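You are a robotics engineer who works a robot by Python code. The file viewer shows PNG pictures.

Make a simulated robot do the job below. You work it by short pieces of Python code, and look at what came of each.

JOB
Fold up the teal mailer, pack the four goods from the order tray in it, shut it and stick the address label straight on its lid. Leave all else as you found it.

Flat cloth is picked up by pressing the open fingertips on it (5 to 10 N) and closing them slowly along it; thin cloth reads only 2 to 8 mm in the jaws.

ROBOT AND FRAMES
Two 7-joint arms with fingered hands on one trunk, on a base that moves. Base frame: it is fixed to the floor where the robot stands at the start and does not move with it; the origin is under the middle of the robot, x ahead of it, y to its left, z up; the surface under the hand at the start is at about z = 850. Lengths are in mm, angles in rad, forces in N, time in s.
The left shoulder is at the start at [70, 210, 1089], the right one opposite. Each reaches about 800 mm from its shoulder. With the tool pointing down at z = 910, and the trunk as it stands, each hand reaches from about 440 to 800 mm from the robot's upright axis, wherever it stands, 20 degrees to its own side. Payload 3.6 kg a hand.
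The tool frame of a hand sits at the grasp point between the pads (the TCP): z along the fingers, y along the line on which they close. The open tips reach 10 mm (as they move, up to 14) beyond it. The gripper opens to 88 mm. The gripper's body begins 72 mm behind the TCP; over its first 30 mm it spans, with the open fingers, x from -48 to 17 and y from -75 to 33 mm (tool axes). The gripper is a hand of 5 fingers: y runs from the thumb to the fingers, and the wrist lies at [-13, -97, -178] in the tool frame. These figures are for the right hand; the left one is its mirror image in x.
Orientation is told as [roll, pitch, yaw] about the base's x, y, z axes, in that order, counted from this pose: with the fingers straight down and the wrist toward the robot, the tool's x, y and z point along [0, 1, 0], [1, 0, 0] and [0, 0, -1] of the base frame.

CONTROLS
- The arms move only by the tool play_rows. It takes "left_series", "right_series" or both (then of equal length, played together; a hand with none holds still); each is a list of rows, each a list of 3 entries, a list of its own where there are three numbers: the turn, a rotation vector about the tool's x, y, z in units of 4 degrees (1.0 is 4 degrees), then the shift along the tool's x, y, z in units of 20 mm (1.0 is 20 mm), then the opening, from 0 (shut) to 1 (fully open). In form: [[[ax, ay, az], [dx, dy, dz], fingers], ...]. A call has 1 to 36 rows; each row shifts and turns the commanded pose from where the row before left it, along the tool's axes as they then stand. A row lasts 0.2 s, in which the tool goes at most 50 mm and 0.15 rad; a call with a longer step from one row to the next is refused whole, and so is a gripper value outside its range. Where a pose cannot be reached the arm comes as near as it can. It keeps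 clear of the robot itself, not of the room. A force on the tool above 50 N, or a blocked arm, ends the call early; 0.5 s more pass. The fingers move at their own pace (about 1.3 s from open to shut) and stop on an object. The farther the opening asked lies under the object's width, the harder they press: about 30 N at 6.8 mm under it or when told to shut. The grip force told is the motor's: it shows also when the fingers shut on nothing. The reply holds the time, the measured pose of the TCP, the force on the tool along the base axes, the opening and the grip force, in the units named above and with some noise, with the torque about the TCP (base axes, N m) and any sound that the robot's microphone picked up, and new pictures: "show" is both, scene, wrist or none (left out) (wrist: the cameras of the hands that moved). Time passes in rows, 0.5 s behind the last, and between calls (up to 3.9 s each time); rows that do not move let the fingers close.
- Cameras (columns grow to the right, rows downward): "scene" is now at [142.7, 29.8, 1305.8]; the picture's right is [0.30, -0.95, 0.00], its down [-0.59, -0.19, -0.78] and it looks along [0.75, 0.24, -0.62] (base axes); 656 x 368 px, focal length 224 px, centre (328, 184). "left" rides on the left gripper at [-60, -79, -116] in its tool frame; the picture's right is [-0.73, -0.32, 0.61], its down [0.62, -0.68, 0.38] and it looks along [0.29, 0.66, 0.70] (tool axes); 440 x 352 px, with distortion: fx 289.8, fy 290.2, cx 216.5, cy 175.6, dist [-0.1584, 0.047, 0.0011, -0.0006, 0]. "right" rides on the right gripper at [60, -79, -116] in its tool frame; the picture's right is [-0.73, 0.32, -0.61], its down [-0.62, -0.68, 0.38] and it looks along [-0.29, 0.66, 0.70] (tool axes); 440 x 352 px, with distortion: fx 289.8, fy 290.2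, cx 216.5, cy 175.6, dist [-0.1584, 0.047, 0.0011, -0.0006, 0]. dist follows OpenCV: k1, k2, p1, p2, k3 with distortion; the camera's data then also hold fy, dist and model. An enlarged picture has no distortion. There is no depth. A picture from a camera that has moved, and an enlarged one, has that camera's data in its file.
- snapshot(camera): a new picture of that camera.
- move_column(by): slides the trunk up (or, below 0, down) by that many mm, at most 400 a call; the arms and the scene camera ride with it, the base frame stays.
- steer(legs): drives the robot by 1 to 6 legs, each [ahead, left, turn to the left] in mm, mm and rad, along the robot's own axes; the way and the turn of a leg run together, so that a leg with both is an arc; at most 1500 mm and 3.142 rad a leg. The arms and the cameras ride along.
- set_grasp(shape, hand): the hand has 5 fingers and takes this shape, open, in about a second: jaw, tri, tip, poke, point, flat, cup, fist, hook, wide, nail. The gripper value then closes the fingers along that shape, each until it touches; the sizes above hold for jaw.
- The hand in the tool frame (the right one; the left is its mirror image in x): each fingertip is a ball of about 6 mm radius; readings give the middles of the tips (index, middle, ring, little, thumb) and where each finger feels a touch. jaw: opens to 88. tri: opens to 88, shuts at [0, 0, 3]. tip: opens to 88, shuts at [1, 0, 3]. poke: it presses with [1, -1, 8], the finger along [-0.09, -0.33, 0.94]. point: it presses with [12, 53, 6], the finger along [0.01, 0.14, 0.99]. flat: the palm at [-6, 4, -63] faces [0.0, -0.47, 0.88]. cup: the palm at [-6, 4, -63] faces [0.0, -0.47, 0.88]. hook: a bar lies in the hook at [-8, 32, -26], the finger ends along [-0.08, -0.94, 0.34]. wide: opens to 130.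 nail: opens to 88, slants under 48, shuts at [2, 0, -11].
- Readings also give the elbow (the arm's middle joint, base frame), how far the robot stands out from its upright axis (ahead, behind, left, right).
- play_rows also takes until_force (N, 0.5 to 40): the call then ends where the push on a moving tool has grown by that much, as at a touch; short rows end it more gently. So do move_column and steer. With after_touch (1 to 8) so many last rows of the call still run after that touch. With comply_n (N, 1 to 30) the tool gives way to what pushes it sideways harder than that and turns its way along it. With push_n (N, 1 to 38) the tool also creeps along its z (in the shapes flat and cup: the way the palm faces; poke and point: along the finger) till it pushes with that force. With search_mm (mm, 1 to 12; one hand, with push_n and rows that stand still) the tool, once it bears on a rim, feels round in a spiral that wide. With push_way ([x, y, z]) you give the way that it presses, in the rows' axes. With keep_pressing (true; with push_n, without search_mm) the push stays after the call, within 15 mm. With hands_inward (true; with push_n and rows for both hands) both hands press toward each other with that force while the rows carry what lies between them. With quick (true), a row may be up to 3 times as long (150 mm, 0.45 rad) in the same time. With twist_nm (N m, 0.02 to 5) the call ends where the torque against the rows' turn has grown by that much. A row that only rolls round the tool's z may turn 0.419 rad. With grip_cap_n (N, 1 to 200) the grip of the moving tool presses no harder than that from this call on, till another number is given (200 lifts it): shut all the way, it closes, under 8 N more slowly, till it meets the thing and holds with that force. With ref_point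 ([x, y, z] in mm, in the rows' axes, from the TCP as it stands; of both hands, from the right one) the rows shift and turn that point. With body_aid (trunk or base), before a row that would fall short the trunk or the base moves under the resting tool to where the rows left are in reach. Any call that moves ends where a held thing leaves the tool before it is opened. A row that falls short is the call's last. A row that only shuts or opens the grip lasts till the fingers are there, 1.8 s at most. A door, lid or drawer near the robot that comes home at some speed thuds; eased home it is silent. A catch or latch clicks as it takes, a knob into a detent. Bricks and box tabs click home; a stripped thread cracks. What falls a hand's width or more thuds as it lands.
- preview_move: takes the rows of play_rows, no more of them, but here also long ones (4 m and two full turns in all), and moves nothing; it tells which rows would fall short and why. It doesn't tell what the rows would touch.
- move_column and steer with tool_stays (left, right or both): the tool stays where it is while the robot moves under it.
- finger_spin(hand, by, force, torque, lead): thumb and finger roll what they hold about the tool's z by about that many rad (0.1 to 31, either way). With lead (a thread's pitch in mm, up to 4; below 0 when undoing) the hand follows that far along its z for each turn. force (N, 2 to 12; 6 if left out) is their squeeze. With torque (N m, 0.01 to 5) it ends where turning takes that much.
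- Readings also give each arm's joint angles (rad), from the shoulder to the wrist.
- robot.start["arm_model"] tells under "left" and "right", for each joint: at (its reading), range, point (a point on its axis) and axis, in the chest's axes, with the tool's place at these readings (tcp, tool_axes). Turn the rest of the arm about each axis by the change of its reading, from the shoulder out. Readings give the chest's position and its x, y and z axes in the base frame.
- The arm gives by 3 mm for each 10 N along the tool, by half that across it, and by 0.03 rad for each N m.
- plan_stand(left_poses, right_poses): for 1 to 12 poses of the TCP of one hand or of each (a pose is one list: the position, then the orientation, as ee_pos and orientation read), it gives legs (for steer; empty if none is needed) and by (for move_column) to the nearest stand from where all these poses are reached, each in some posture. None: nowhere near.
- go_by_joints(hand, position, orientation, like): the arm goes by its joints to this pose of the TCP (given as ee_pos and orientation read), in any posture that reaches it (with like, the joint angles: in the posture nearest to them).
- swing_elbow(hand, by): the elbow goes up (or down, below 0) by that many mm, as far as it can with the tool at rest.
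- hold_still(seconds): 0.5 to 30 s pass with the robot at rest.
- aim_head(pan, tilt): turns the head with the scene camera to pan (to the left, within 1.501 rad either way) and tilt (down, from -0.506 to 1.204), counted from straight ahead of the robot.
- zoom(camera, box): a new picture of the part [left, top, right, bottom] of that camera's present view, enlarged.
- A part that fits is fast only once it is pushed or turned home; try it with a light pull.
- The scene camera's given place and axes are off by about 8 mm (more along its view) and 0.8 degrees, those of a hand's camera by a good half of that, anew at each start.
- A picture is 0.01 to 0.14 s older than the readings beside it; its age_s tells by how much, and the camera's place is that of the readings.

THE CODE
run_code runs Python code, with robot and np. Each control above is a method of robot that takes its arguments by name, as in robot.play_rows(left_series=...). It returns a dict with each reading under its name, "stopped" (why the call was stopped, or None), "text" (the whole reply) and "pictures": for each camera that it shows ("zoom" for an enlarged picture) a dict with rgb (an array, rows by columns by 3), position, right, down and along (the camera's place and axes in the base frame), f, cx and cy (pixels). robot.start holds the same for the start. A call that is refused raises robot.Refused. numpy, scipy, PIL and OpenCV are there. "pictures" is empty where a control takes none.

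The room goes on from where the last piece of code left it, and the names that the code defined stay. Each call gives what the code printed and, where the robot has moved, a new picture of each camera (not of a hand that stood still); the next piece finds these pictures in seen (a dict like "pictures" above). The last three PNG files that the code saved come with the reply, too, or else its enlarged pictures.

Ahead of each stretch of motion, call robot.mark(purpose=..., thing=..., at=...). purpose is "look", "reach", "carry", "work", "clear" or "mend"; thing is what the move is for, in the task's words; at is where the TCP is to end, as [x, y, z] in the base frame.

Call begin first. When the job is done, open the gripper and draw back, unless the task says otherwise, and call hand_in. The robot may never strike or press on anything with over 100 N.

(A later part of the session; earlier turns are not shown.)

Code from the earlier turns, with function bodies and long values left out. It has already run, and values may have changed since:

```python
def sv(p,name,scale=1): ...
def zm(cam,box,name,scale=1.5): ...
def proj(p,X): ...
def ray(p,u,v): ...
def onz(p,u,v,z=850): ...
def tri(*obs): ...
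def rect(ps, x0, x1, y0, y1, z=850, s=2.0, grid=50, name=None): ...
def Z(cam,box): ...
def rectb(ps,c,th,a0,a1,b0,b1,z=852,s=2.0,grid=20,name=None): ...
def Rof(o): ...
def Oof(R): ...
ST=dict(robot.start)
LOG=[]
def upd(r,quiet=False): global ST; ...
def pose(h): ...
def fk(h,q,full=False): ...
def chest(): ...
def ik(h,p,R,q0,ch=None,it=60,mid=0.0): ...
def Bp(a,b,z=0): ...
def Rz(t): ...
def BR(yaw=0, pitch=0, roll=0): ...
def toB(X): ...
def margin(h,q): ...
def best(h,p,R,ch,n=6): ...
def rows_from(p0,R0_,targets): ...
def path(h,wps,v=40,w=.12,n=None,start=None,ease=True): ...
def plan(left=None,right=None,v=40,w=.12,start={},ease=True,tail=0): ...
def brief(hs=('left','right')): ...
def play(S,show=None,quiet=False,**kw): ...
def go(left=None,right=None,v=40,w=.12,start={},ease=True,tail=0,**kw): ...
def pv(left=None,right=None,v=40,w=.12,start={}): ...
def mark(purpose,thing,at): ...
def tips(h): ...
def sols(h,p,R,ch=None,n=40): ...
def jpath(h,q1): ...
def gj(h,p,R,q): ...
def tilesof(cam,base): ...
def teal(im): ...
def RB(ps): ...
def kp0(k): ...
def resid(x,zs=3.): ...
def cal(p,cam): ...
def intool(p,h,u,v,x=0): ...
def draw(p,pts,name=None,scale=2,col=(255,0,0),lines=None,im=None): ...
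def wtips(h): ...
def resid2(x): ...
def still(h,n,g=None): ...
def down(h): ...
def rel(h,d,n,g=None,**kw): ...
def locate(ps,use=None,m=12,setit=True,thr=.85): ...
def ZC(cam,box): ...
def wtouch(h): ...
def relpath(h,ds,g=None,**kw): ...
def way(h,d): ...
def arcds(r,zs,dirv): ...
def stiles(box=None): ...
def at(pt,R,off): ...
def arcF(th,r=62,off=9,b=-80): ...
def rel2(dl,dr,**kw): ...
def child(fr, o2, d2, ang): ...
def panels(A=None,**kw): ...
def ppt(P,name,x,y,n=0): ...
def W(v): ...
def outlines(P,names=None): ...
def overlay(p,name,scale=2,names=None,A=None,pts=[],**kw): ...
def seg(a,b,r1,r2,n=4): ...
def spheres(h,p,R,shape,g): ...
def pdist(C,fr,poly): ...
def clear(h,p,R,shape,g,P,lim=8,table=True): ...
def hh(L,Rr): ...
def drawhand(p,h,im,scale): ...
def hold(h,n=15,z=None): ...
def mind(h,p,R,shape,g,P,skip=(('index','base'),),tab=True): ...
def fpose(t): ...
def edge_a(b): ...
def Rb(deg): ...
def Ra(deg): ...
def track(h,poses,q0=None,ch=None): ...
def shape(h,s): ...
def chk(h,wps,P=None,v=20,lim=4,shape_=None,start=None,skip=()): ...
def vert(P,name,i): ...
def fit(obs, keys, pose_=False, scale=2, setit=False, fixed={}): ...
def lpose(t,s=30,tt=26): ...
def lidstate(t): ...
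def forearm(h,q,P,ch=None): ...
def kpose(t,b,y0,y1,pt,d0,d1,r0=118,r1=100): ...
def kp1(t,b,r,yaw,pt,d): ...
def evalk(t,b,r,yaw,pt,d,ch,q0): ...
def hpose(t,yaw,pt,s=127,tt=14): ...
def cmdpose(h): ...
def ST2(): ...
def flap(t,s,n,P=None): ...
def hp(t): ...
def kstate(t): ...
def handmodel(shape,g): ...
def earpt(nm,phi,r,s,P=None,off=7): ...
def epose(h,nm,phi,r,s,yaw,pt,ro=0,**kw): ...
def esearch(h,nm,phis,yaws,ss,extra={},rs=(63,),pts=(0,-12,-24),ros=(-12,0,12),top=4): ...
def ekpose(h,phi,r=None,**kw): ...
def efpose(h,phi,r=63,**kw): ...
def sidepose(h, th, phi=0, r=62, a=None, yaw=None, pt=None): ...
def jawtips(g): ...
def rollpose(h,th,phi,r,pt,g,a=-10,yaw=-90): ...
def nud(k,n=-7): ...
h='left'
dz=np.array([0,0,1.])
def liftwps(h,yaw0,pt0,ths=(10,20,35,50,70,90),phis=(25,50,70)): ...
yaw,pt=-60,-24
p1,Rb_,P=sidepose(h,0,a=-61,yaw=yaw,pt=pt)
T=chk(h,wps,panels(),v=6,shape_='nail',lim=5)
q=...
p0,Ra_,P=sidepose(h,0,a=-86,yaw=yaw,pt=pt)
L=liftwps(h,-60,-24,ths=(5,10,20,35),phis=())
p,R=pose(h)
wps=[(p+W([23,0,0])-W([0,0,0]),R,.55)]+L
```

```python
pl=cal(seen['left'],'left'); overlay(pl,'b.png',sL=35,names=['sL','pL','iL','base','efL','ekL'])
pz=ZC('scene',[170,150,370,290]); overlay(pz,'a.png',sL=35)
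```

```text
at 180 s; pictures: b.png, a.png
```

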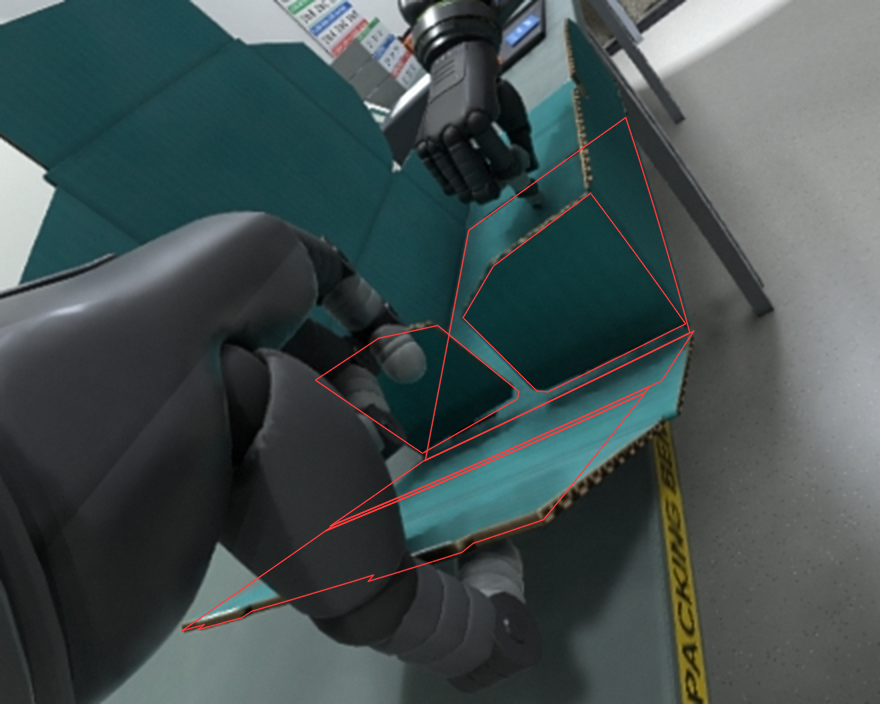

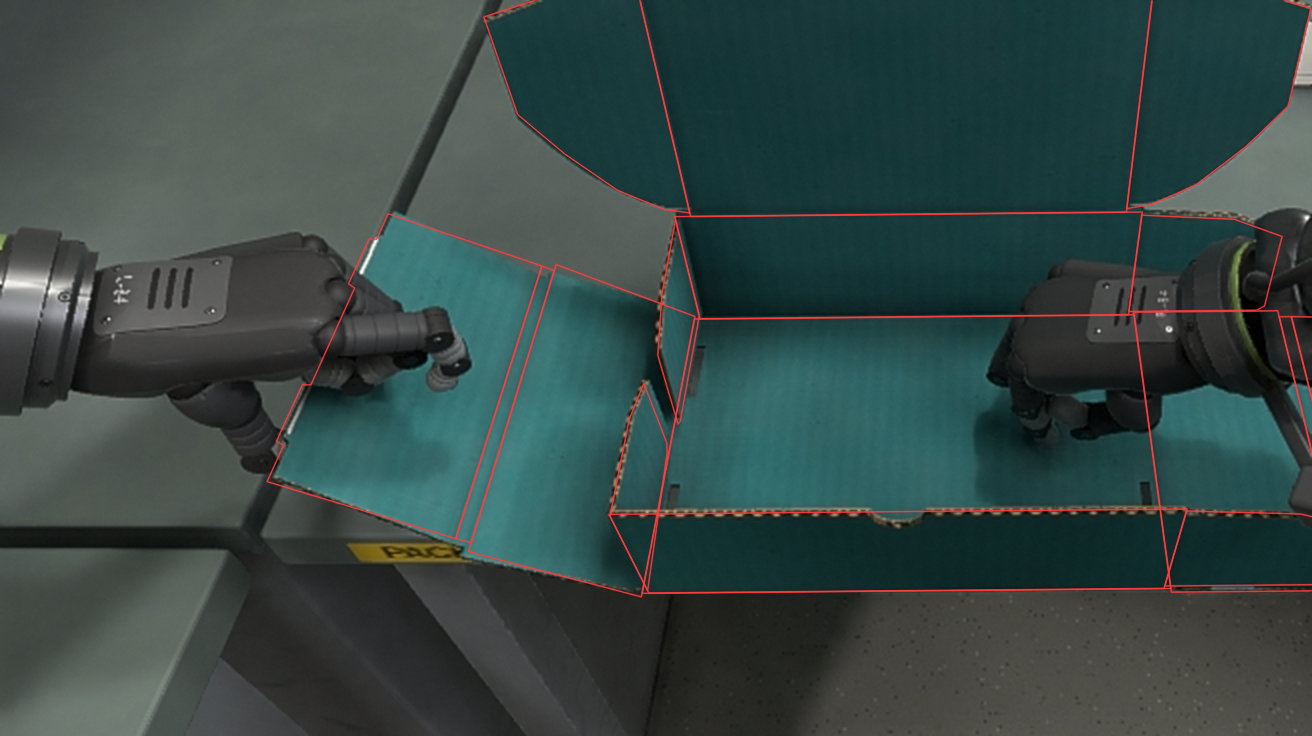

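```python
L=liftwps(h,-60,-24,ths=(50,70,90),phis=(25,50,70))
r=pv(left=L,v=18)
for w in L[-3:]:
    print(toB(w[0]).round(0),clear(h,w[0],w[1],'nail',.55,panels(sL=90,pL=35,iL=35),10), hh.__doc__)
r=go(left=L,v=18)
print([toB(x).round(1) for x in wtips('left')],wtouch('left')); brief(['right'])
pl=cal(robot.snapshot(camera='left')['pictures']['left'],'left'); overlay(pl,'b.png',sL=90,pL=35,iL=35,names=['sL','pL','iL','base','efL','ekL'])
pz=ZC('scene',[200,150,370,290]); overlay(pz,'a.png',sL=90,pL=35,iL=35)
```

```text
14 rows: every row is in reach
left fingertips at the last pose, as now bent (base frame): [[505.0, 408.0, 974.0], [507.0, 447.0, 997.0], [520.0, 454.0, 1003.0], [530.0, 457.0, 1008.0], [497.0, 467.0, 963.0]]
[-19.  66. 141.] [] None
[-19.  41. 126.] [] None
[-19.  27. 108.] [('thumb', 'iL', 0)] None
t 183.2 stopped: None {'left_touch': [None, None, None, None, [3.7, -26.5, -4.9]], 'right_still pressing with': 22, 'right_touch': [[4.8, -2.9, 7.4], None, None, None, None], "left joints allow a turn about the tool's z of": [2.443, -3.491]}
l B [-19.7  25.1 110. ] rpy [ -0.2 -12.3 -80.4] F [0.9 1.1 2. ] w 48.4 g 0.0 mar [1.52 1.33 0.97 0.47 1.08 0.73 2.55] {'left_touch': [None, None, None, None, [3.7, -26.5, -4.9]]}
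[array([-14.7,  -1.7, 125.2]), array([-14.7,  37.6, 148.6]), array([ -1.7,  44.2, 154.6]), array([  8.2,  48.5, 158.7]), array([-24.6,  57.5, 114.8])] [None, None, None, None, array([-20.5,  52.3, 109.1])]
r B [  0.2 -62.9  11.3] rpy [ -4.3 -14.   77.6] F [ 1.9  6.9 22.5] w 0.0 g 0.1 mar [1.22 1.03 0.23 0.6  2.35 1.39 1.11] {'right_touch': [[4.8, -2.9, 7.4], None, None, None, None]}
at 183 s; pictures: scene, left, b.png, a.png
```

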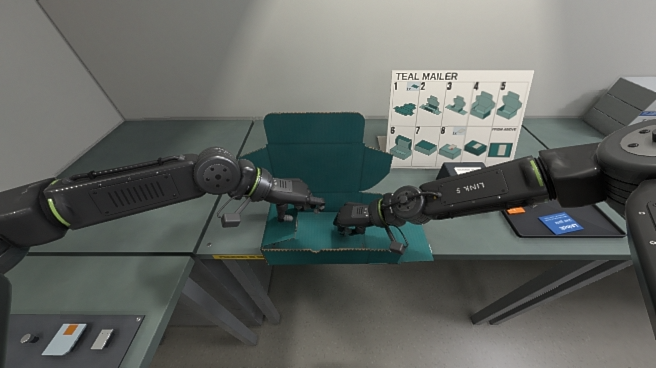

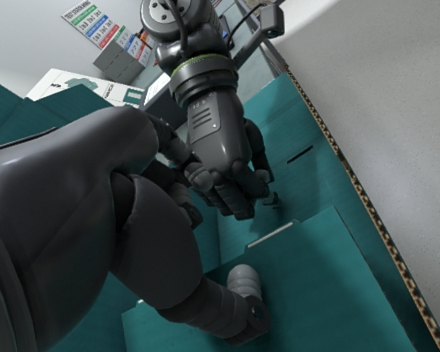

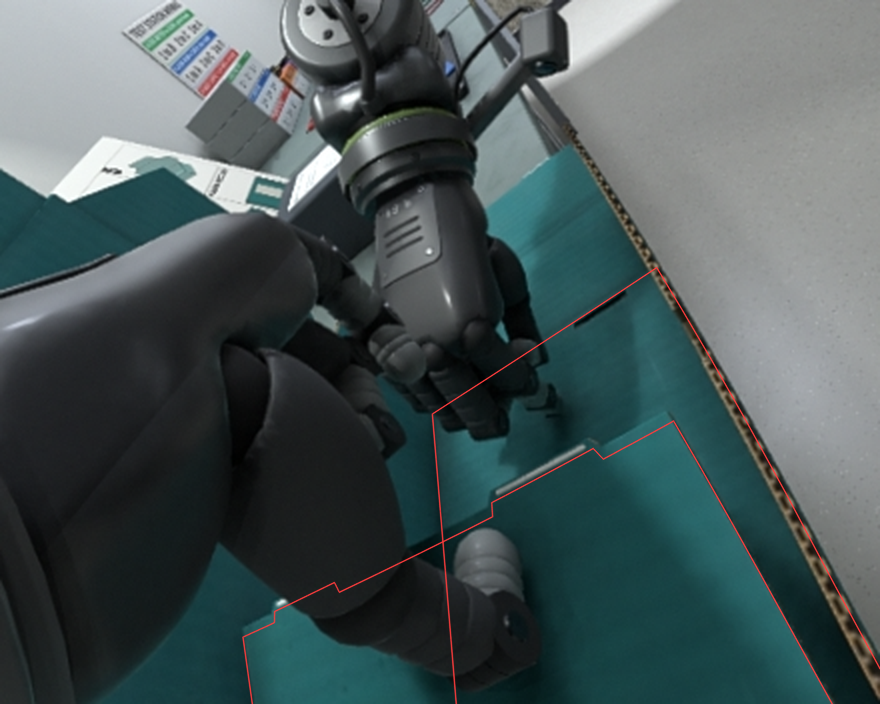

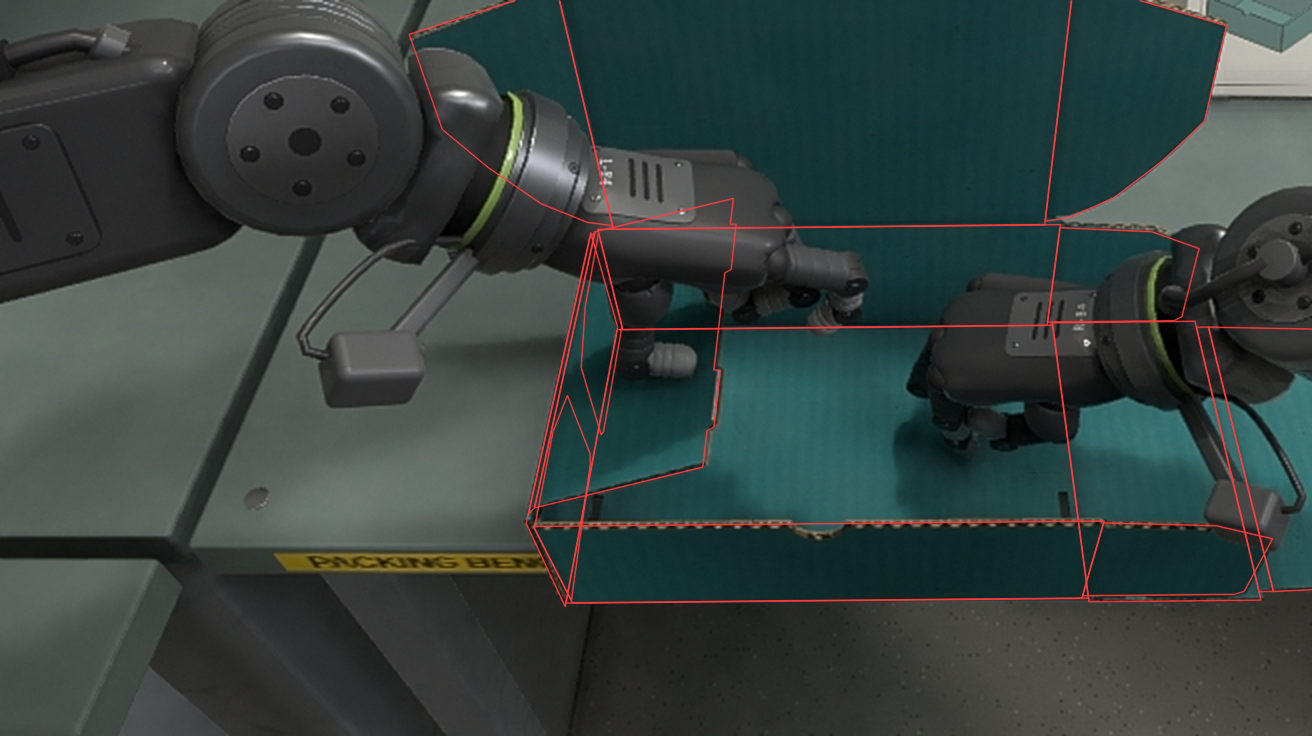

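```python
for phi,r_,pt in [(90,60,-10),(105,58,-6),(120,56,-2),(120,60,-6)]:
    p,R,P=sidepose(h,90,phi,r=r_,pt=pt)
    print(phi,toB(p).round(0),clear(h,p,R,'nail',.55,P,6))
    try: print(hh((p,R,'nail',.55),(*pose('right'),'poke',0.)))
    except Exception as e: print(e)
```

```text
90 [-19.  22.  85.] [('thumb', 'iL', 0)]
(28, 'index2', 'index2')
105 [-19.  23.  67.] [('thumb', 'iL', 0), ('thumb2', 'iL', 2)]
(19, 'index2', 'index2')
120 [-19.  29.  50.] [('thumb', 'iL', -3), ('thumb2', 'iL', -3)]
(15, 'index2', 'index2')
120 [-19.  25.  51.] [('thumb', 'iL', -5), ('thumb2', 'iL', -5)]
(16, 'index2', 'index2')
at 183 s; pictures: none, as the robot has not moved
```

```python
def sp(th,phi,r,pt,yaw=-80,a=-25): 
    p,R,P=sidepose(h,th,phi,r=r,pt=pt,yaw=yaw,a=a); return (p,R,.55)
fw=[sp(90,90,60,-10),sp(90,108,58,-6)]
bk=[sp(86,85,60,-10),sp(76,66,63,-14),sp(64,46,66,-18,-83,-20),sp(52,28,70,-22,-86,-15),sp(44,16,78,-26,-88,-12)]
for w,(th,phi) in zip(bk,[(86,85),(76,66),(64,46),(52,28),(44,16)]):
    print(toB(w[0]).round(0),clear(h,w[0],w[1],'nail',.55,panels(sL=th,pL=phi/2,iL=phi/2),8))
pv(left=fw+bk,v=22)
r=go(left=fw,v=18); print(wtouch('left'))
pz=ZC('scene',[200,150,370,290]); overlay(pz,'a.png',sL=90,pL=54,iL=54)
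mark('clear','left side wall of the teal mailer',bk[-1][0])
r=go(left=bk,v=26); print(wtouch('left'))
pz=ZC('scene',[170,140,370,280]); overlay(pz,'c.png',sL=50,pL=12,iL=12)
pl=cal(robot.snapshot(camera='left')['pictures']['left'],'left'); overlay(pl,'b.png',sL=50,pL=12,iL=12,names=['sL','pL','iL','base','efL','ekL'])
```

```text
[-19.  30.  95.] [('thumb', 'iL', 0)]
[-19.  58. 124.] [('thumb', 'iL', 0)]
[-16. 105. 141.] [('thumb', 'iL', 0)]
[-12. 156. 137.] [('thumb', 'iL', 0)]
[-11. 191. 127.] [('thumb', 'iL', 0)]
13 rows: every row is in reach
left fingertips at the last pose, as now bent (base frame): [[515.0, 578.0, 998.0], [522.0, 621.0, 1011.0], [536.0, 626.0, 1016.0], [546.0, 630.0, 1020.0], [515.0, 633.0, 973.0]]
t 184.5 stopped: None {'left_touch': [None, None, None, None, [2.9, -35.3, -5.2]], 'right_still pressing with': 22, 'right_touch': [[5.3, -3.5, 6.9], None, None, None, None], "left joints allow a turn about the tool's z of": [2.618, -3.316]}
l B [-18.3  25.1  64.5] rpy [  0.   -5.7 -80. ] F [ 0.3 -0.2  1.6] w 48.4 g 0.1 mar [1.54 1.25 0.89 0.52 1.22 0.71 2.64] {'left_touch': [None, None, None, None, [2.9, -35.3, -5.2]]}
[None, None, None, None, array([-21.6,  60.7,  66.2])]
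t 187.2 stopped: None {'right_still pressing with': 22, 'right_touch': [[4.8, -4.3, 7.4], None, None, None, None], "left joints allow a turn about the tool's z of": [0.524, -0.873]}
l B [-11.7 189.  124.9] rpy [  0.3 -26.2 -88. ] F [ 0.  -0.2  0.4] w 48.6 g 0.0 mar [1.76 1.3  1.21 0.75 0.33 0.36 1.58] {}
[]
at 187 s; pictures: scene, left, a.png, c.png, b.png
```

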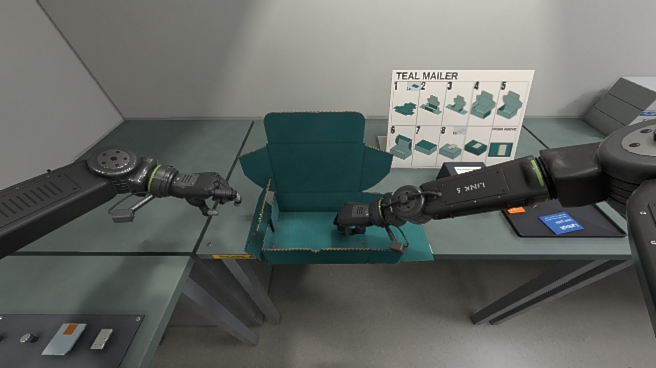

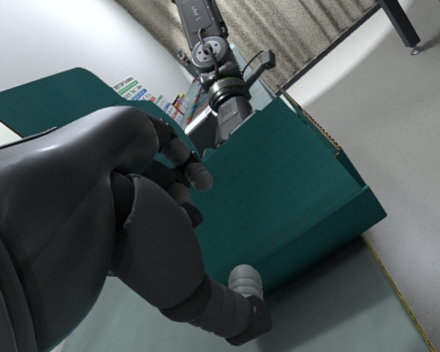

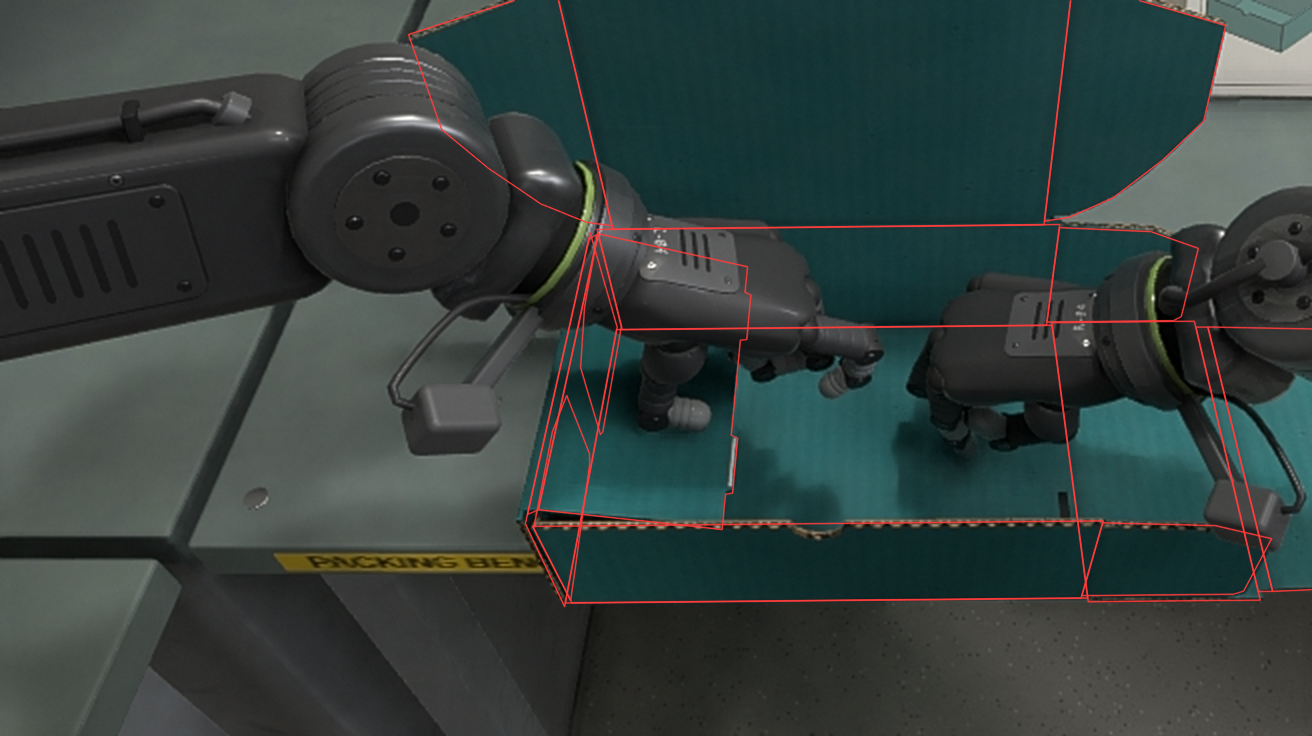

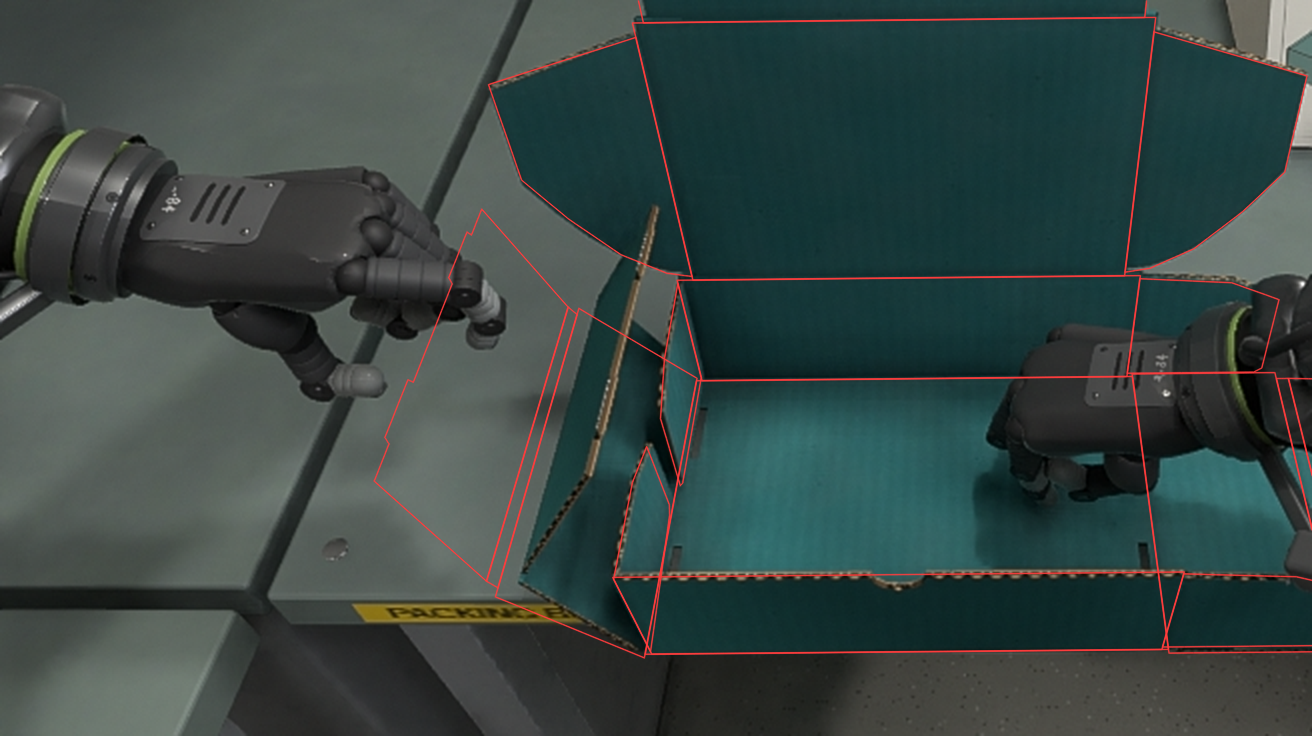

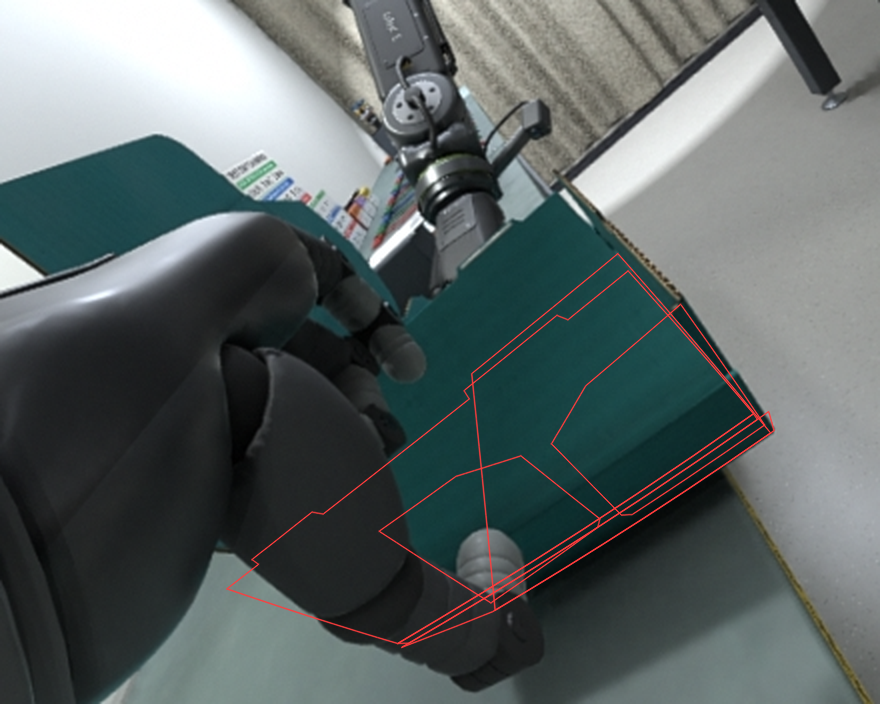

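```python
pz2=ZC('scene',[235,215,275,260]); sv(pz2,'a.png') if False else None
obs=[(pz,521,583,'sL',(77.2,78)),(pz,589,476,'iL',(75,71.3)),(pz,655,212,'iL',(75,-71.3)),(pl,560,193,'iL',(75,71.3)),(pl,735,372,'sL',(77.2,78))]
x=fit(obs,['sL','pL'],fixed=dict(sL=60,pL=50,iL=5))
x2=fit(obs,['sL','pL','iL'],fixed=dict(sL=60,pL=40,iL=15))
overlay(pz2,'a.png',sL=x['sL'],pL=x['pL'],iL=5,names=['base'])
plz=ZC('left',[330,150,420,230]); overlay(plz,'b.png',names=['base'])
```

```text
{'sL': 61.2, 'pL': 56.3} pose [] res mm [1.5 1.1 2.2 1.1 0.6]
{'sL': 61.8, 'pL': 16.0, 'iL': 47.6} pose [] res mm [1.1 1.8 1.4 0.2 0.4]
at 187 s; pictures: a.png, b.png
```

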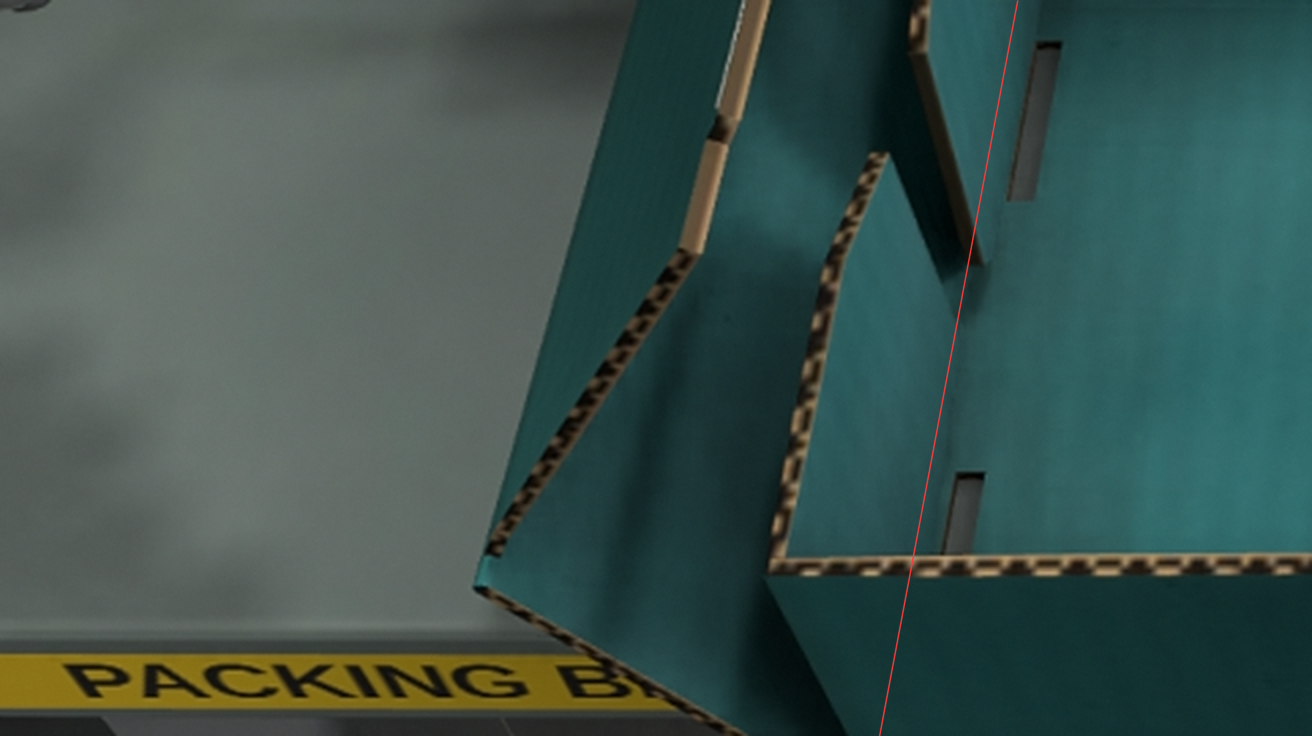

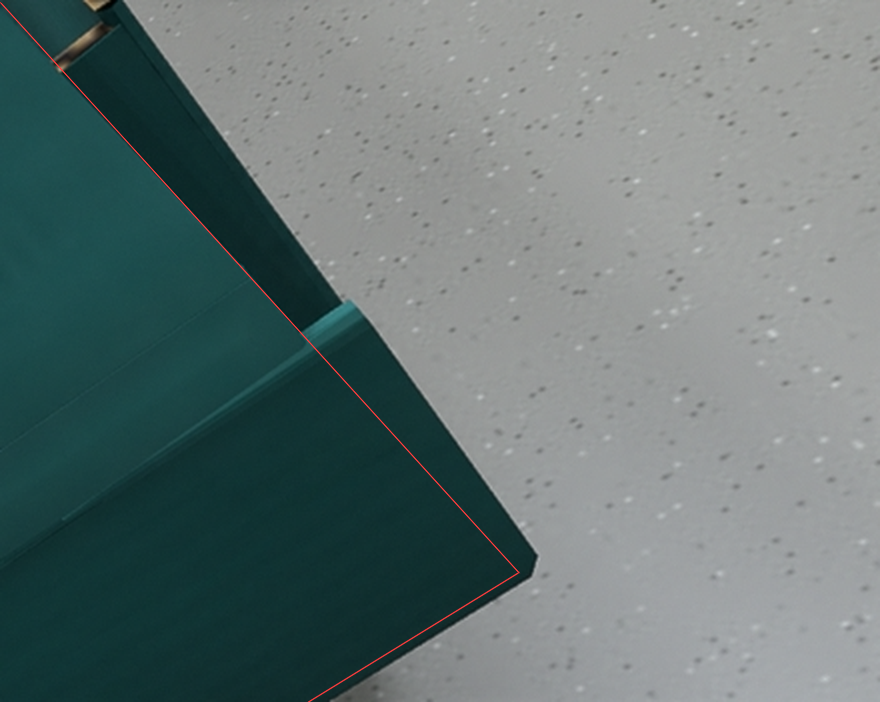

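```python
def rollp(h,th,phi,r,tb,tz,a=-8,off=7,yaw=-90,split=.6):
    # fingers on the inner wall at r, thumb centre at |b|=tb, z=tz
    sg=1 if h=='left' else -1; S_=h[0].upper(); p1=min(phi*split,90); 
    P=panels(**{'s'+S_:th,'p'+S_:p1,'i'+S_:phi-p1})
    c=ppt(P,'i'+S_,r,-sg*a,-off); t=np.array([a,sg*tb,tz]); d=np.linalg.norm(c-t)
    g=np.clip((d-12.5)/88,0,1); pt=-np.degrees(np.arctan2(c[2]-tz,abs(t[1])-abs(c[1])))
    R=BR(sg*yaw,pt); p=at(W(c),R,np.array([0,g*44+6,2.5]))
    return (p,R,float(g)),P,pt
h='left'
K=[(61,62,48,232,72,20),(61,62,48,212,68,7),(76,66,48,172,64,7),(90,72,48,140,62,7),(90,90,48,126,61,7),(90,105,48,125,59,7),(90,120,48,125,55,7),(90,135,47,125,49,7),(90,150,46,125,43,7),(90,165,45,125,38,7),(90,178,45,125,34,7)]
RW=[]
for th,phi,r_,tb,tz,off in K:
    w,P,pt=rollp(h,th,phi,r_,tb,tz,off=off); RW.append(w)
    print(th,phi,toB(w[0]).round(0),round(pt),round(w[2],2),clear(h,w[0],w[1],'jaw',w[2],P,4))
print(clear(h,*pose(h),'jaw',1.,panels(sL=61,pL=40,iL=22),20), toB(pose(h)[0]))
print(track(h,[w[:2] for w in RW])[0])
```

```text
61 62 [ -8. 189. 102.] -32 1.0 []
61 62 [ -8. 174.  96.] -33 0.92 [('index', 'iL', 0), ('others', 'iL', 0)]
76 66 [ -8. 137.  93.] -36 0.87 [('index', 'iL', 0), ('others', 'iL', 0)]
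90 72 [ -8. 106.  86.] -31 0.79 [('index', 'iL', 0), ('others', 'iL', 0)]
90 90 [-8. 96. 77.] -25 0.63 [('thumb', 'efL', 1), ('thumb', 'sL', 0), ('index', 'iL', 0), ('others', 'iL', 0)]
90 105 [-8. 95. 70.] -15 0.58 [('thumb', 'efL', 0), ('thumb', 'sL', -1), ('thumb', 'pL', 3), ('index', 'iL', 0), ('others', 'iL', 0)]
90 120 [-8. 96. 61.] -7 0.53 [('thumb', 'efL', 0), ('thumb', 'sL', -1), ('thumb', 'pL', 2), ('thumb2', 'sL', 2), ('thumb2', 'pL', 2), ('index', 'iL', 0), ('others', 'iL', 0)]
90 135 [-8. 99. 53.] -2 0.45 [('thumb', 'efL', 0), ('thumb', 'sL', -1), ('thumb', 'pL', 0), ('thumb2', 'sL', 0), ('thumb2', 'pL', 0), ('index', 'iL', 0), ('others', 'iL', 0)]
90 150 [ -8. 103.  45.] 1 0.34 [('thumb', 'efL', 0), ('thumb', 'sL', -1), ('thumb', 'pL', 2), ('thumb2', 'efL', 1), ('thumb2', 'sL', -1), ('thumb2', 'pL', 2), ('index', 'iL', 0), ('others', 'iL', 0)]
90 165 [ -8. 109.  40.] 2 0.22 [('thumb', 'efL', 0), ('thumb', 'sL', -1), ('thumb2', 'efL', 0), ('thumb2', 'sL', -1), ('thumb2', 'pL', 4), ('index', 'iL', 0), ('others', 'iL', 0)]
90 178 [ -8. 114.  36.] 1 0.11 [('thumb', 'efL', 0), ('thumb', 'sL', -1), ('thumb2', 'efL', 2), ('thumb2', 'sL', 1), ('index', 'iL', 0), ('index2', 'iL', 4), ('others', 'ekL', 3), ('others', 'iL', 0)]
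[] [-11.65 188.99 124.9 ]
[(0.26, 6, 0, 0.0), (0.26, 6, 0, 0.0), (0.29, 6, 0, 0.0), (0.34, 6, 0, 0.0), (0.35, 6, 0, 0.0), (0.35, 6, 0, 0.0), (0.34, 6, 0, 0.0), (0.35, 6, 0, 0.0), (0.35, 6, 0, 0.0), (0.37, 6, 0, 0.0), (0.39, 6, 0, 0.0)]
at 187 s; pictures: none, as the robot has not moved
```

```python
K=[(61,62,48,214,70,9),(76,66,48,172,64,7),(90,72,48,141,62,7),(90,90,48,128,61,7),(90,105,48,126,59,7),(90,120,48,126,55,7),(90,135,47,126,49,7),(90,150,46,126,43,7)]
RW=[rollp(h,th,phi,r_,tb,tz,off=off)[0] for th,phi,r_,tb,tz,off in K]
mark('work','left inner wall of the teal mailer',RW[-1][0])
shape('left','jaw')
S=plan(left=RW,v=14,w=.08); print([round(x[2],2) for x in S['left_series']])
print(robot.preview_move(**S)['text'][:200])
r=play(S); print([toB(x).round(1) for x in wtips('left')],wtouch('left')); brief(['right'])
pz=ZC('scene',[220,170,340,280]); overlay(pz,'a.png',sL=90,pL=90,iL=60)
```

```text
left jaw None [[-4.4, 45.8, 3.2], [8.8, 44.0, 3.9], [23.0, 43.0, 2.2], [36.7, 39.0, -11.9], [-0.6, -50.4, 1.2]] 84.7
[0.98, 0.95, 0.91, 0.9, 0.88, 0.86, 0.83, 0.8, 0.72, 0.64, 0.61, 0.58, 0.55, 0.51, 0.42, 0.36]
every row is in reach
left fingertips at the last pose, as now bent (base frame): [[509.0, 469.0, 890.0], [523.0, 470.0, 889.0], [537.0, 471.0, 891.0], [551.0, 474.0, 906.0], [517.0, 565.0, 895.0]]
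t 192.1 stopped: stopped in row 16 (left hand): the held thing left the tool; the commanded pose is now the measured one {'left_touch': [[-5.2, 16.2, 5.3], [9.2, 15.6, 4.9], None, None, [-1.0, -12.1, 1.0]], 'right_still pressing with': 22, 'right_touch': [[6.6, -7.3, 6.0], None, None, None, None], "left joints allow a turn about the tool's z of": [1.571, -3.316], 'stopped in row 16 (left hand)': 'the held thing left the tool; the commanded pose is now the measured one'}
l B [ -8.9 103.8  46.4] rpy [ -0.2   0.3 -89.8] F [-0.6 -0.9  1. ] w 28.2 g 7.1 mar [1.57 1.35 0.93 0.65 0.98 0.49 2.18] {'left_touch': [[-5.2, 16.2, 5.3], [9.2, 15.6, 4.9], None, None, [-1.0, -12.1, 1.0]]}
[array([-14.1,  85. ,  42.5]), array([ 0.4, 84.1, 44. ]), array([14.9, 84.8, 46.1]), array([27.5, 87.1, 56.8]), array([ -9.9, 121.2,  44.3])] [array([-14. ,  87.6,  41. ]), array([ 0.4, 88.3, 41.4]), None, None, array([ -9.9, 115.9,  45.5])]
r B [  0.9 -64.1  10.3] rpy [ -4.3 -13.9  77.6] F [ 2.1  5.5 22.4] w 0.0 g 0.1 mar [1.21 1.03 0.23 0.6  2.35 1.39 1.11] {'right_touch': [[6.6, -7.3, 6.0], None, None, None, None]}
at 192 s; pictures: scene, left, a.png
```

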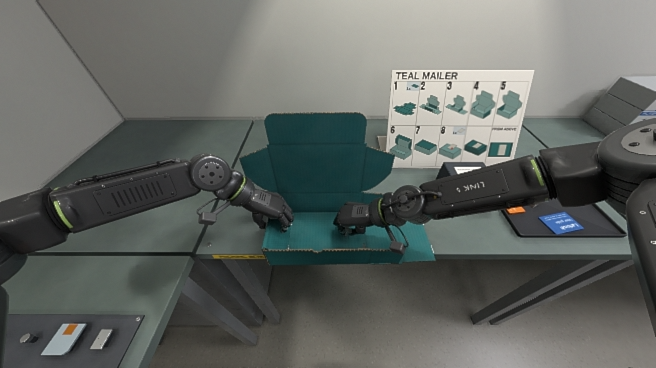

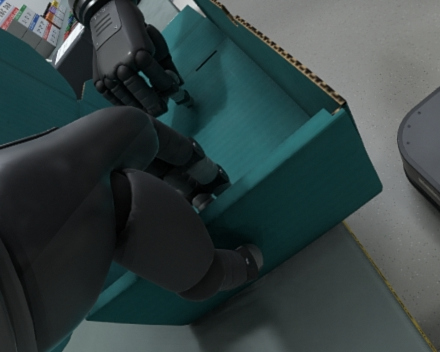

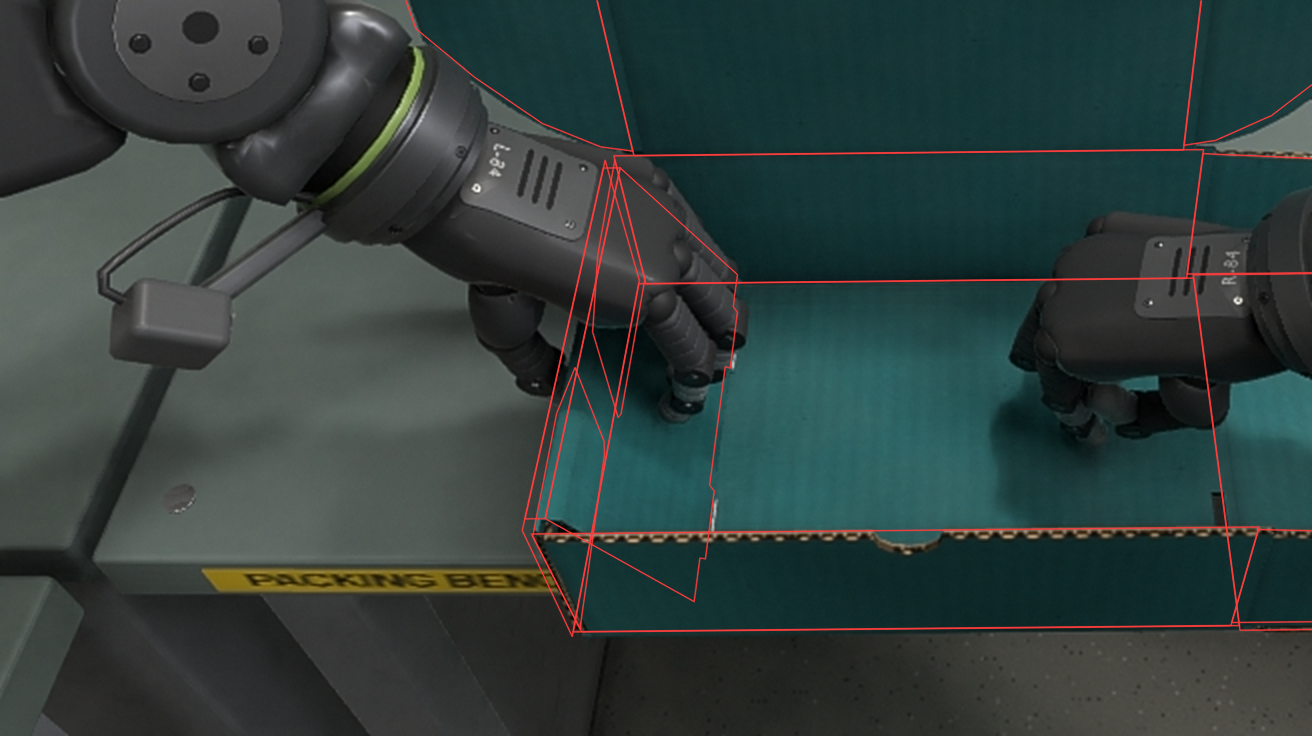

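```python
r=relpath('left',[[0,2.2,-3],[0,2.4,-3],[0,2.2,-3],[0,.6,-1],[0,0,0],[0,0,0]],g=[.26,.2,.14,.07,0.02,0.02],grip_cap_n=25)
print(r['text'][:600]); print([toB(x).round(1) for x in wtips('left')],wtouch('left')); brief(['right'])
pr=ZC('right',[160,20,300,150]); overlay(pr,'a.png',sL=90,pL=90,iL=90,names=['base','iL'])
```

```text
t 194.0 stopped: None {'left_mean force': [-0.85, -5.54, 15.64], 'left_touch': [[-5.5, 13.5, 4.1], [10.6, 12.7, 5.1], [22.5, 11.8, 1.0], [36.5, 8.8, -8.4], [0.1, -8.1, 1.3]], 'right_mean force': [2.94, 5.51, 22.53], 'right_still pressing with': 22, 'right_touch': [[5.8, -5.4, 5.7], None, None, None, None], "left joints allow a turn about the tool's z of": [1.745, -3.316]}
l B [ -8.5 108.2  44.2] rpy [ -0.1   0.  -90. ] F [-1.3 -3.8 14.8] w 21.8 g 21.8 mar [1.59 1.36 0.94 0.66 0.97 0.49 2.14] {'left_touch': [[-5.5, 13.5, 4.1], [10.6, 12.7, 5.1], [22.5, 11.8, 1.0], [36.5, 8.8, -8.4], [0.1, -8.1, 1.3]]}
time_s: 194.0
left_ee_pos: [514.7, 517.2, 894.2]
left_orientation: [-0.001, 0.0, -1.604]
left_force: [-1.4, -3.8, 14.8]
left_mean force: [-0.85, -5.54, 15.64]
left_ft_torque: [-0.15, -0.02, -0.11]
left_grip_width: 21.8
left_grasp_force: 21.8
left_shape: jaw
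left_fingertips: [[-5.3, 16.4, 3.2], [8.7, 17.4, 1.8], [23.3, 15.4, -0.7], [35.5, 13.1, -9.5], [-0.1, -11.9, 0.9]]
left_touch: [[-5.5, 13.5, 4.1], [10.6, 12.7, 5.1], [22.5, 11.8, 1.0], [36.5, 8.8, -8.4], [0.1, -8.1, 1.3]]
left_joint angles: [1.381, 0.962, -1.625, 1.855, 1.888, -0.923, -0.862]
left_elbow: [339.9, 829.5, 1125.9]
right_ee_pos:
[array([-13.8,  91.9,  41. ]), array([ 0.2, 90.8, 42.4]), array([14.8, 92.8, 44.9]), array([27. , 95.1, 53.7]), array([ -8.6, 120.1,  43.3])] [array([-14. ,  94.8,  40.1]), array([ 2.1, 95.5, 39.1]), array([14. , 96.4, 43.2]), array([28. , 99.4, 52.6]), array([ -8.4, 116.3,  42.9])]
r B [ -0.2 -65.1   9.9] rpy [ -4.4 -14.   77.6] F [ 2.9  5.1 22.4] w 0.0 g 0.1 mar [1.22 1.03 0.23 0.61 2.35 1.39 1.11] {'right_touch': [[5.8, -5.4, 5.7], None, None, None, None]}
at 194 s; pictures: scene, left, a.png
```

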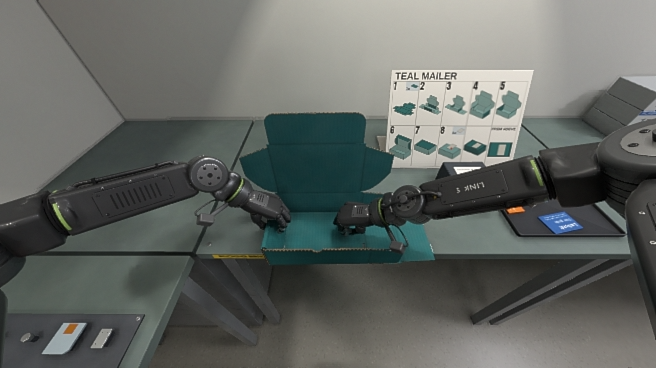

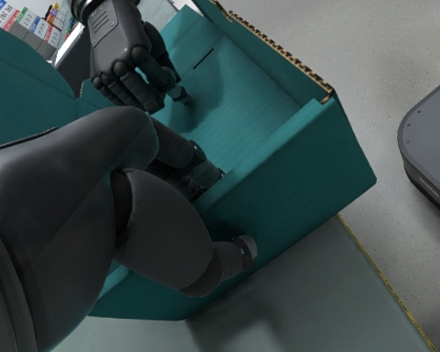

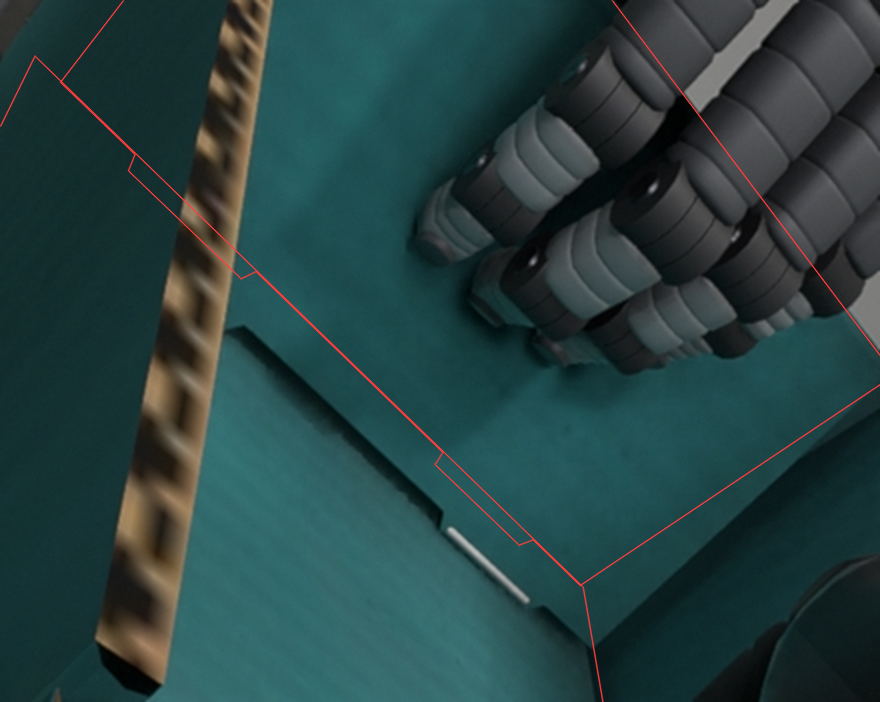

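```python
r=relpath('left',[[0,0,2],[0,.5,2],[0,1,1.5],[0,1,0],[0,0,0],[0,0,0]],g=0,grip_cap_n=30)
print([toB(x).round(1) for x in wtips('left')],wtouch('left')); brief(['right'])
pr=ZC('right',[160,20,300,150]); overlay(pr,'a.png',sL=90,pL=90,iL=90,names=['base','iL'])
```

```text
t 195.9 stopped: None {'left_mean force': [1.37, -9.42, 5.42], 'left_touch': [[-7.3, 12.7, 3.7], [10.0, 13.8, 5.4], [23.0, 12.1, 0.9], [35.4, 9.3, -8.7], [-0.5, -7.3, 0.4]], 'right_mean force': [0.75, 5.72, 22.85], 'right_still pressing with': 22, 'right_touch': [[5.1, -5.0, 5.6], None, None, None, None], "left joints allow a turn about the tool's z of": [1.745, -3.316]}
l B [ -8.7 107.7  46. ] rpy [ -0.2  -0.1 -90. ] F [-0.9 -8.5  4.4] w 17.4 g 29.9 mar [1.59 1.37 0.95 0.65 0.97 0.48 2.14] {'left_touch': [[-7.3, 12.7, 3.7], [10.0, 13.8, 5.4], [23.0, 12.1, 0.9], [35.4, 9.3, -8.7], [-0.5, -7.3, 0.4]]}
[array([-15.8,  91.6,  43.4]), array([ 0.1, 90.6, 42.7]), array([14.6, 92.3, 46.7]), array([26.8, 94.6, 55.4]), array([ -8.5, 118.6,  45.3])] [array([-16. ,  95. ,  42.3]), array([ 1.3, 93.9, 40.6]), array([14.3, 95.6, 45.1]), array([26.7, 98.4, 54.6]), array([ -9.2, 115. ,  45.6])]
r B [ -0.  -64.4  10.1] rpy [ -4.3 -14.2  77.6] F [ 1.9  4.2 22.3] w 0.0 g 0.1 mar [1.21 1.03 0.23 0.6  2.35 1.39 1.11] {'right_touch': [[5.1, -5.0, 5.6], None, None, None, None]}
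at 196 s; pictures: scene, left, a.png
```

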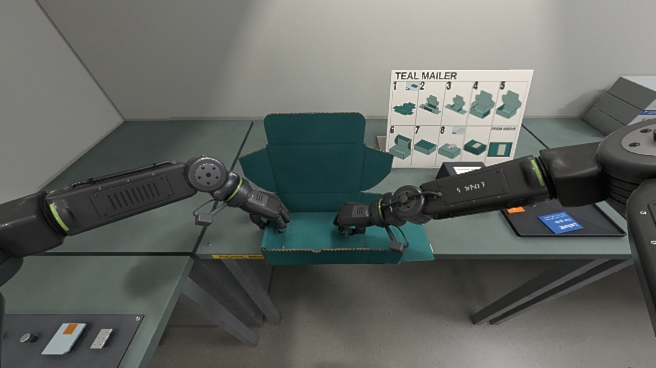

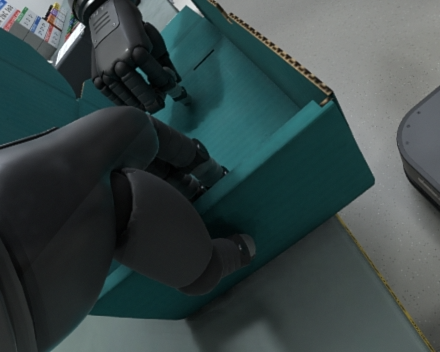

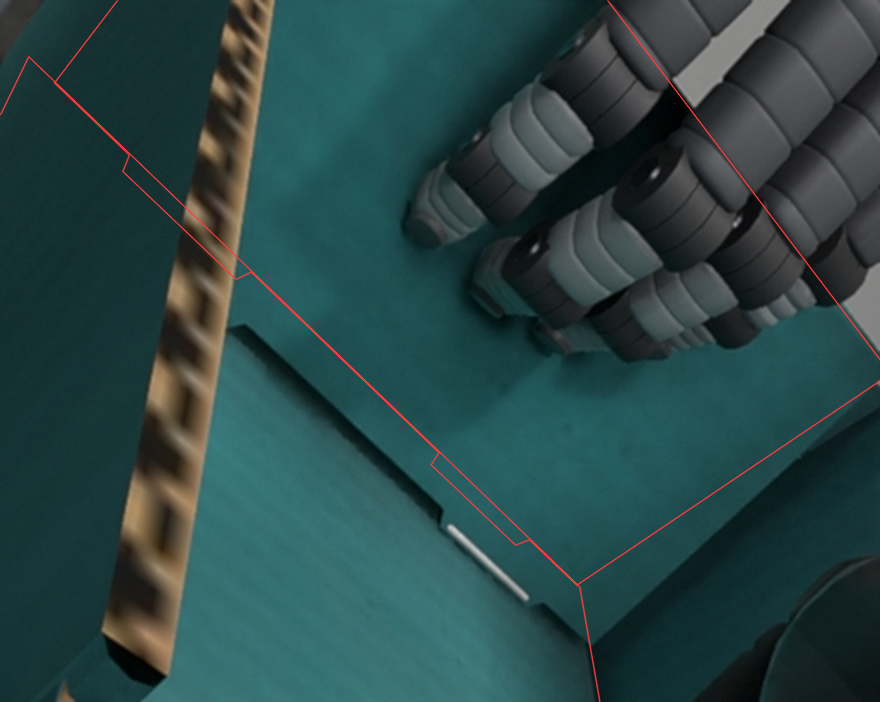

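```python
pl=ZC('left',[290,70,365,130]); overlay(pl,'a.png',names=['base'])
pr=ZC('right',[220,90,270,130]); overlay(pr,'b.png',names=['base'])
pz=ZC('scene',[255,228,305,262]); overlay(pz,'c.png',names=['base'])
print(LOG[-1]['text'][-700:] if 'text' in LOG[-1] else LOG[-1])
```

```text
-0.03, 0.13, -0.02]
right_grip_width: 0.0
right_grasp_force: 0.1
right_shape: poke
right_fingertips: [[2.9, -7.3, 0.1], [-6.9, -3.3, -39.3], [-21.0, -5.9, -45.9], [-31.1, -7.5, -50.6], [4.7, -3.2, -34.4]]
right_touch: [[5.1, -5.0, 5.6], -, -, -, -]
right_joint angles: [1.756, 0.627, -2.337, 1.911, -0.513, 0.023, 1.895]
right_elbow: [378.2, 5.1, 1191.1]
left joints allow a turn about the tool's z of: [1.745, -3.316]
trunk travel left (down, up): [-700.0, 240.0]
robot x, y, heading: [58.6, 390.5, -0.034]
stands out: [517.0, 267.0, 513.0, 449.0]
chest position: [60.8, 391.4, 1163.7]
chest axes: [[0.9994, -0.034, 0.0], [0.034, 0.9994, 0.0003], [0.0, -0.0003, 1.0]]
head pan, tilt: [-0.002, 0.799]
at 196 s; pictures: a.png, b.png, c.png
```

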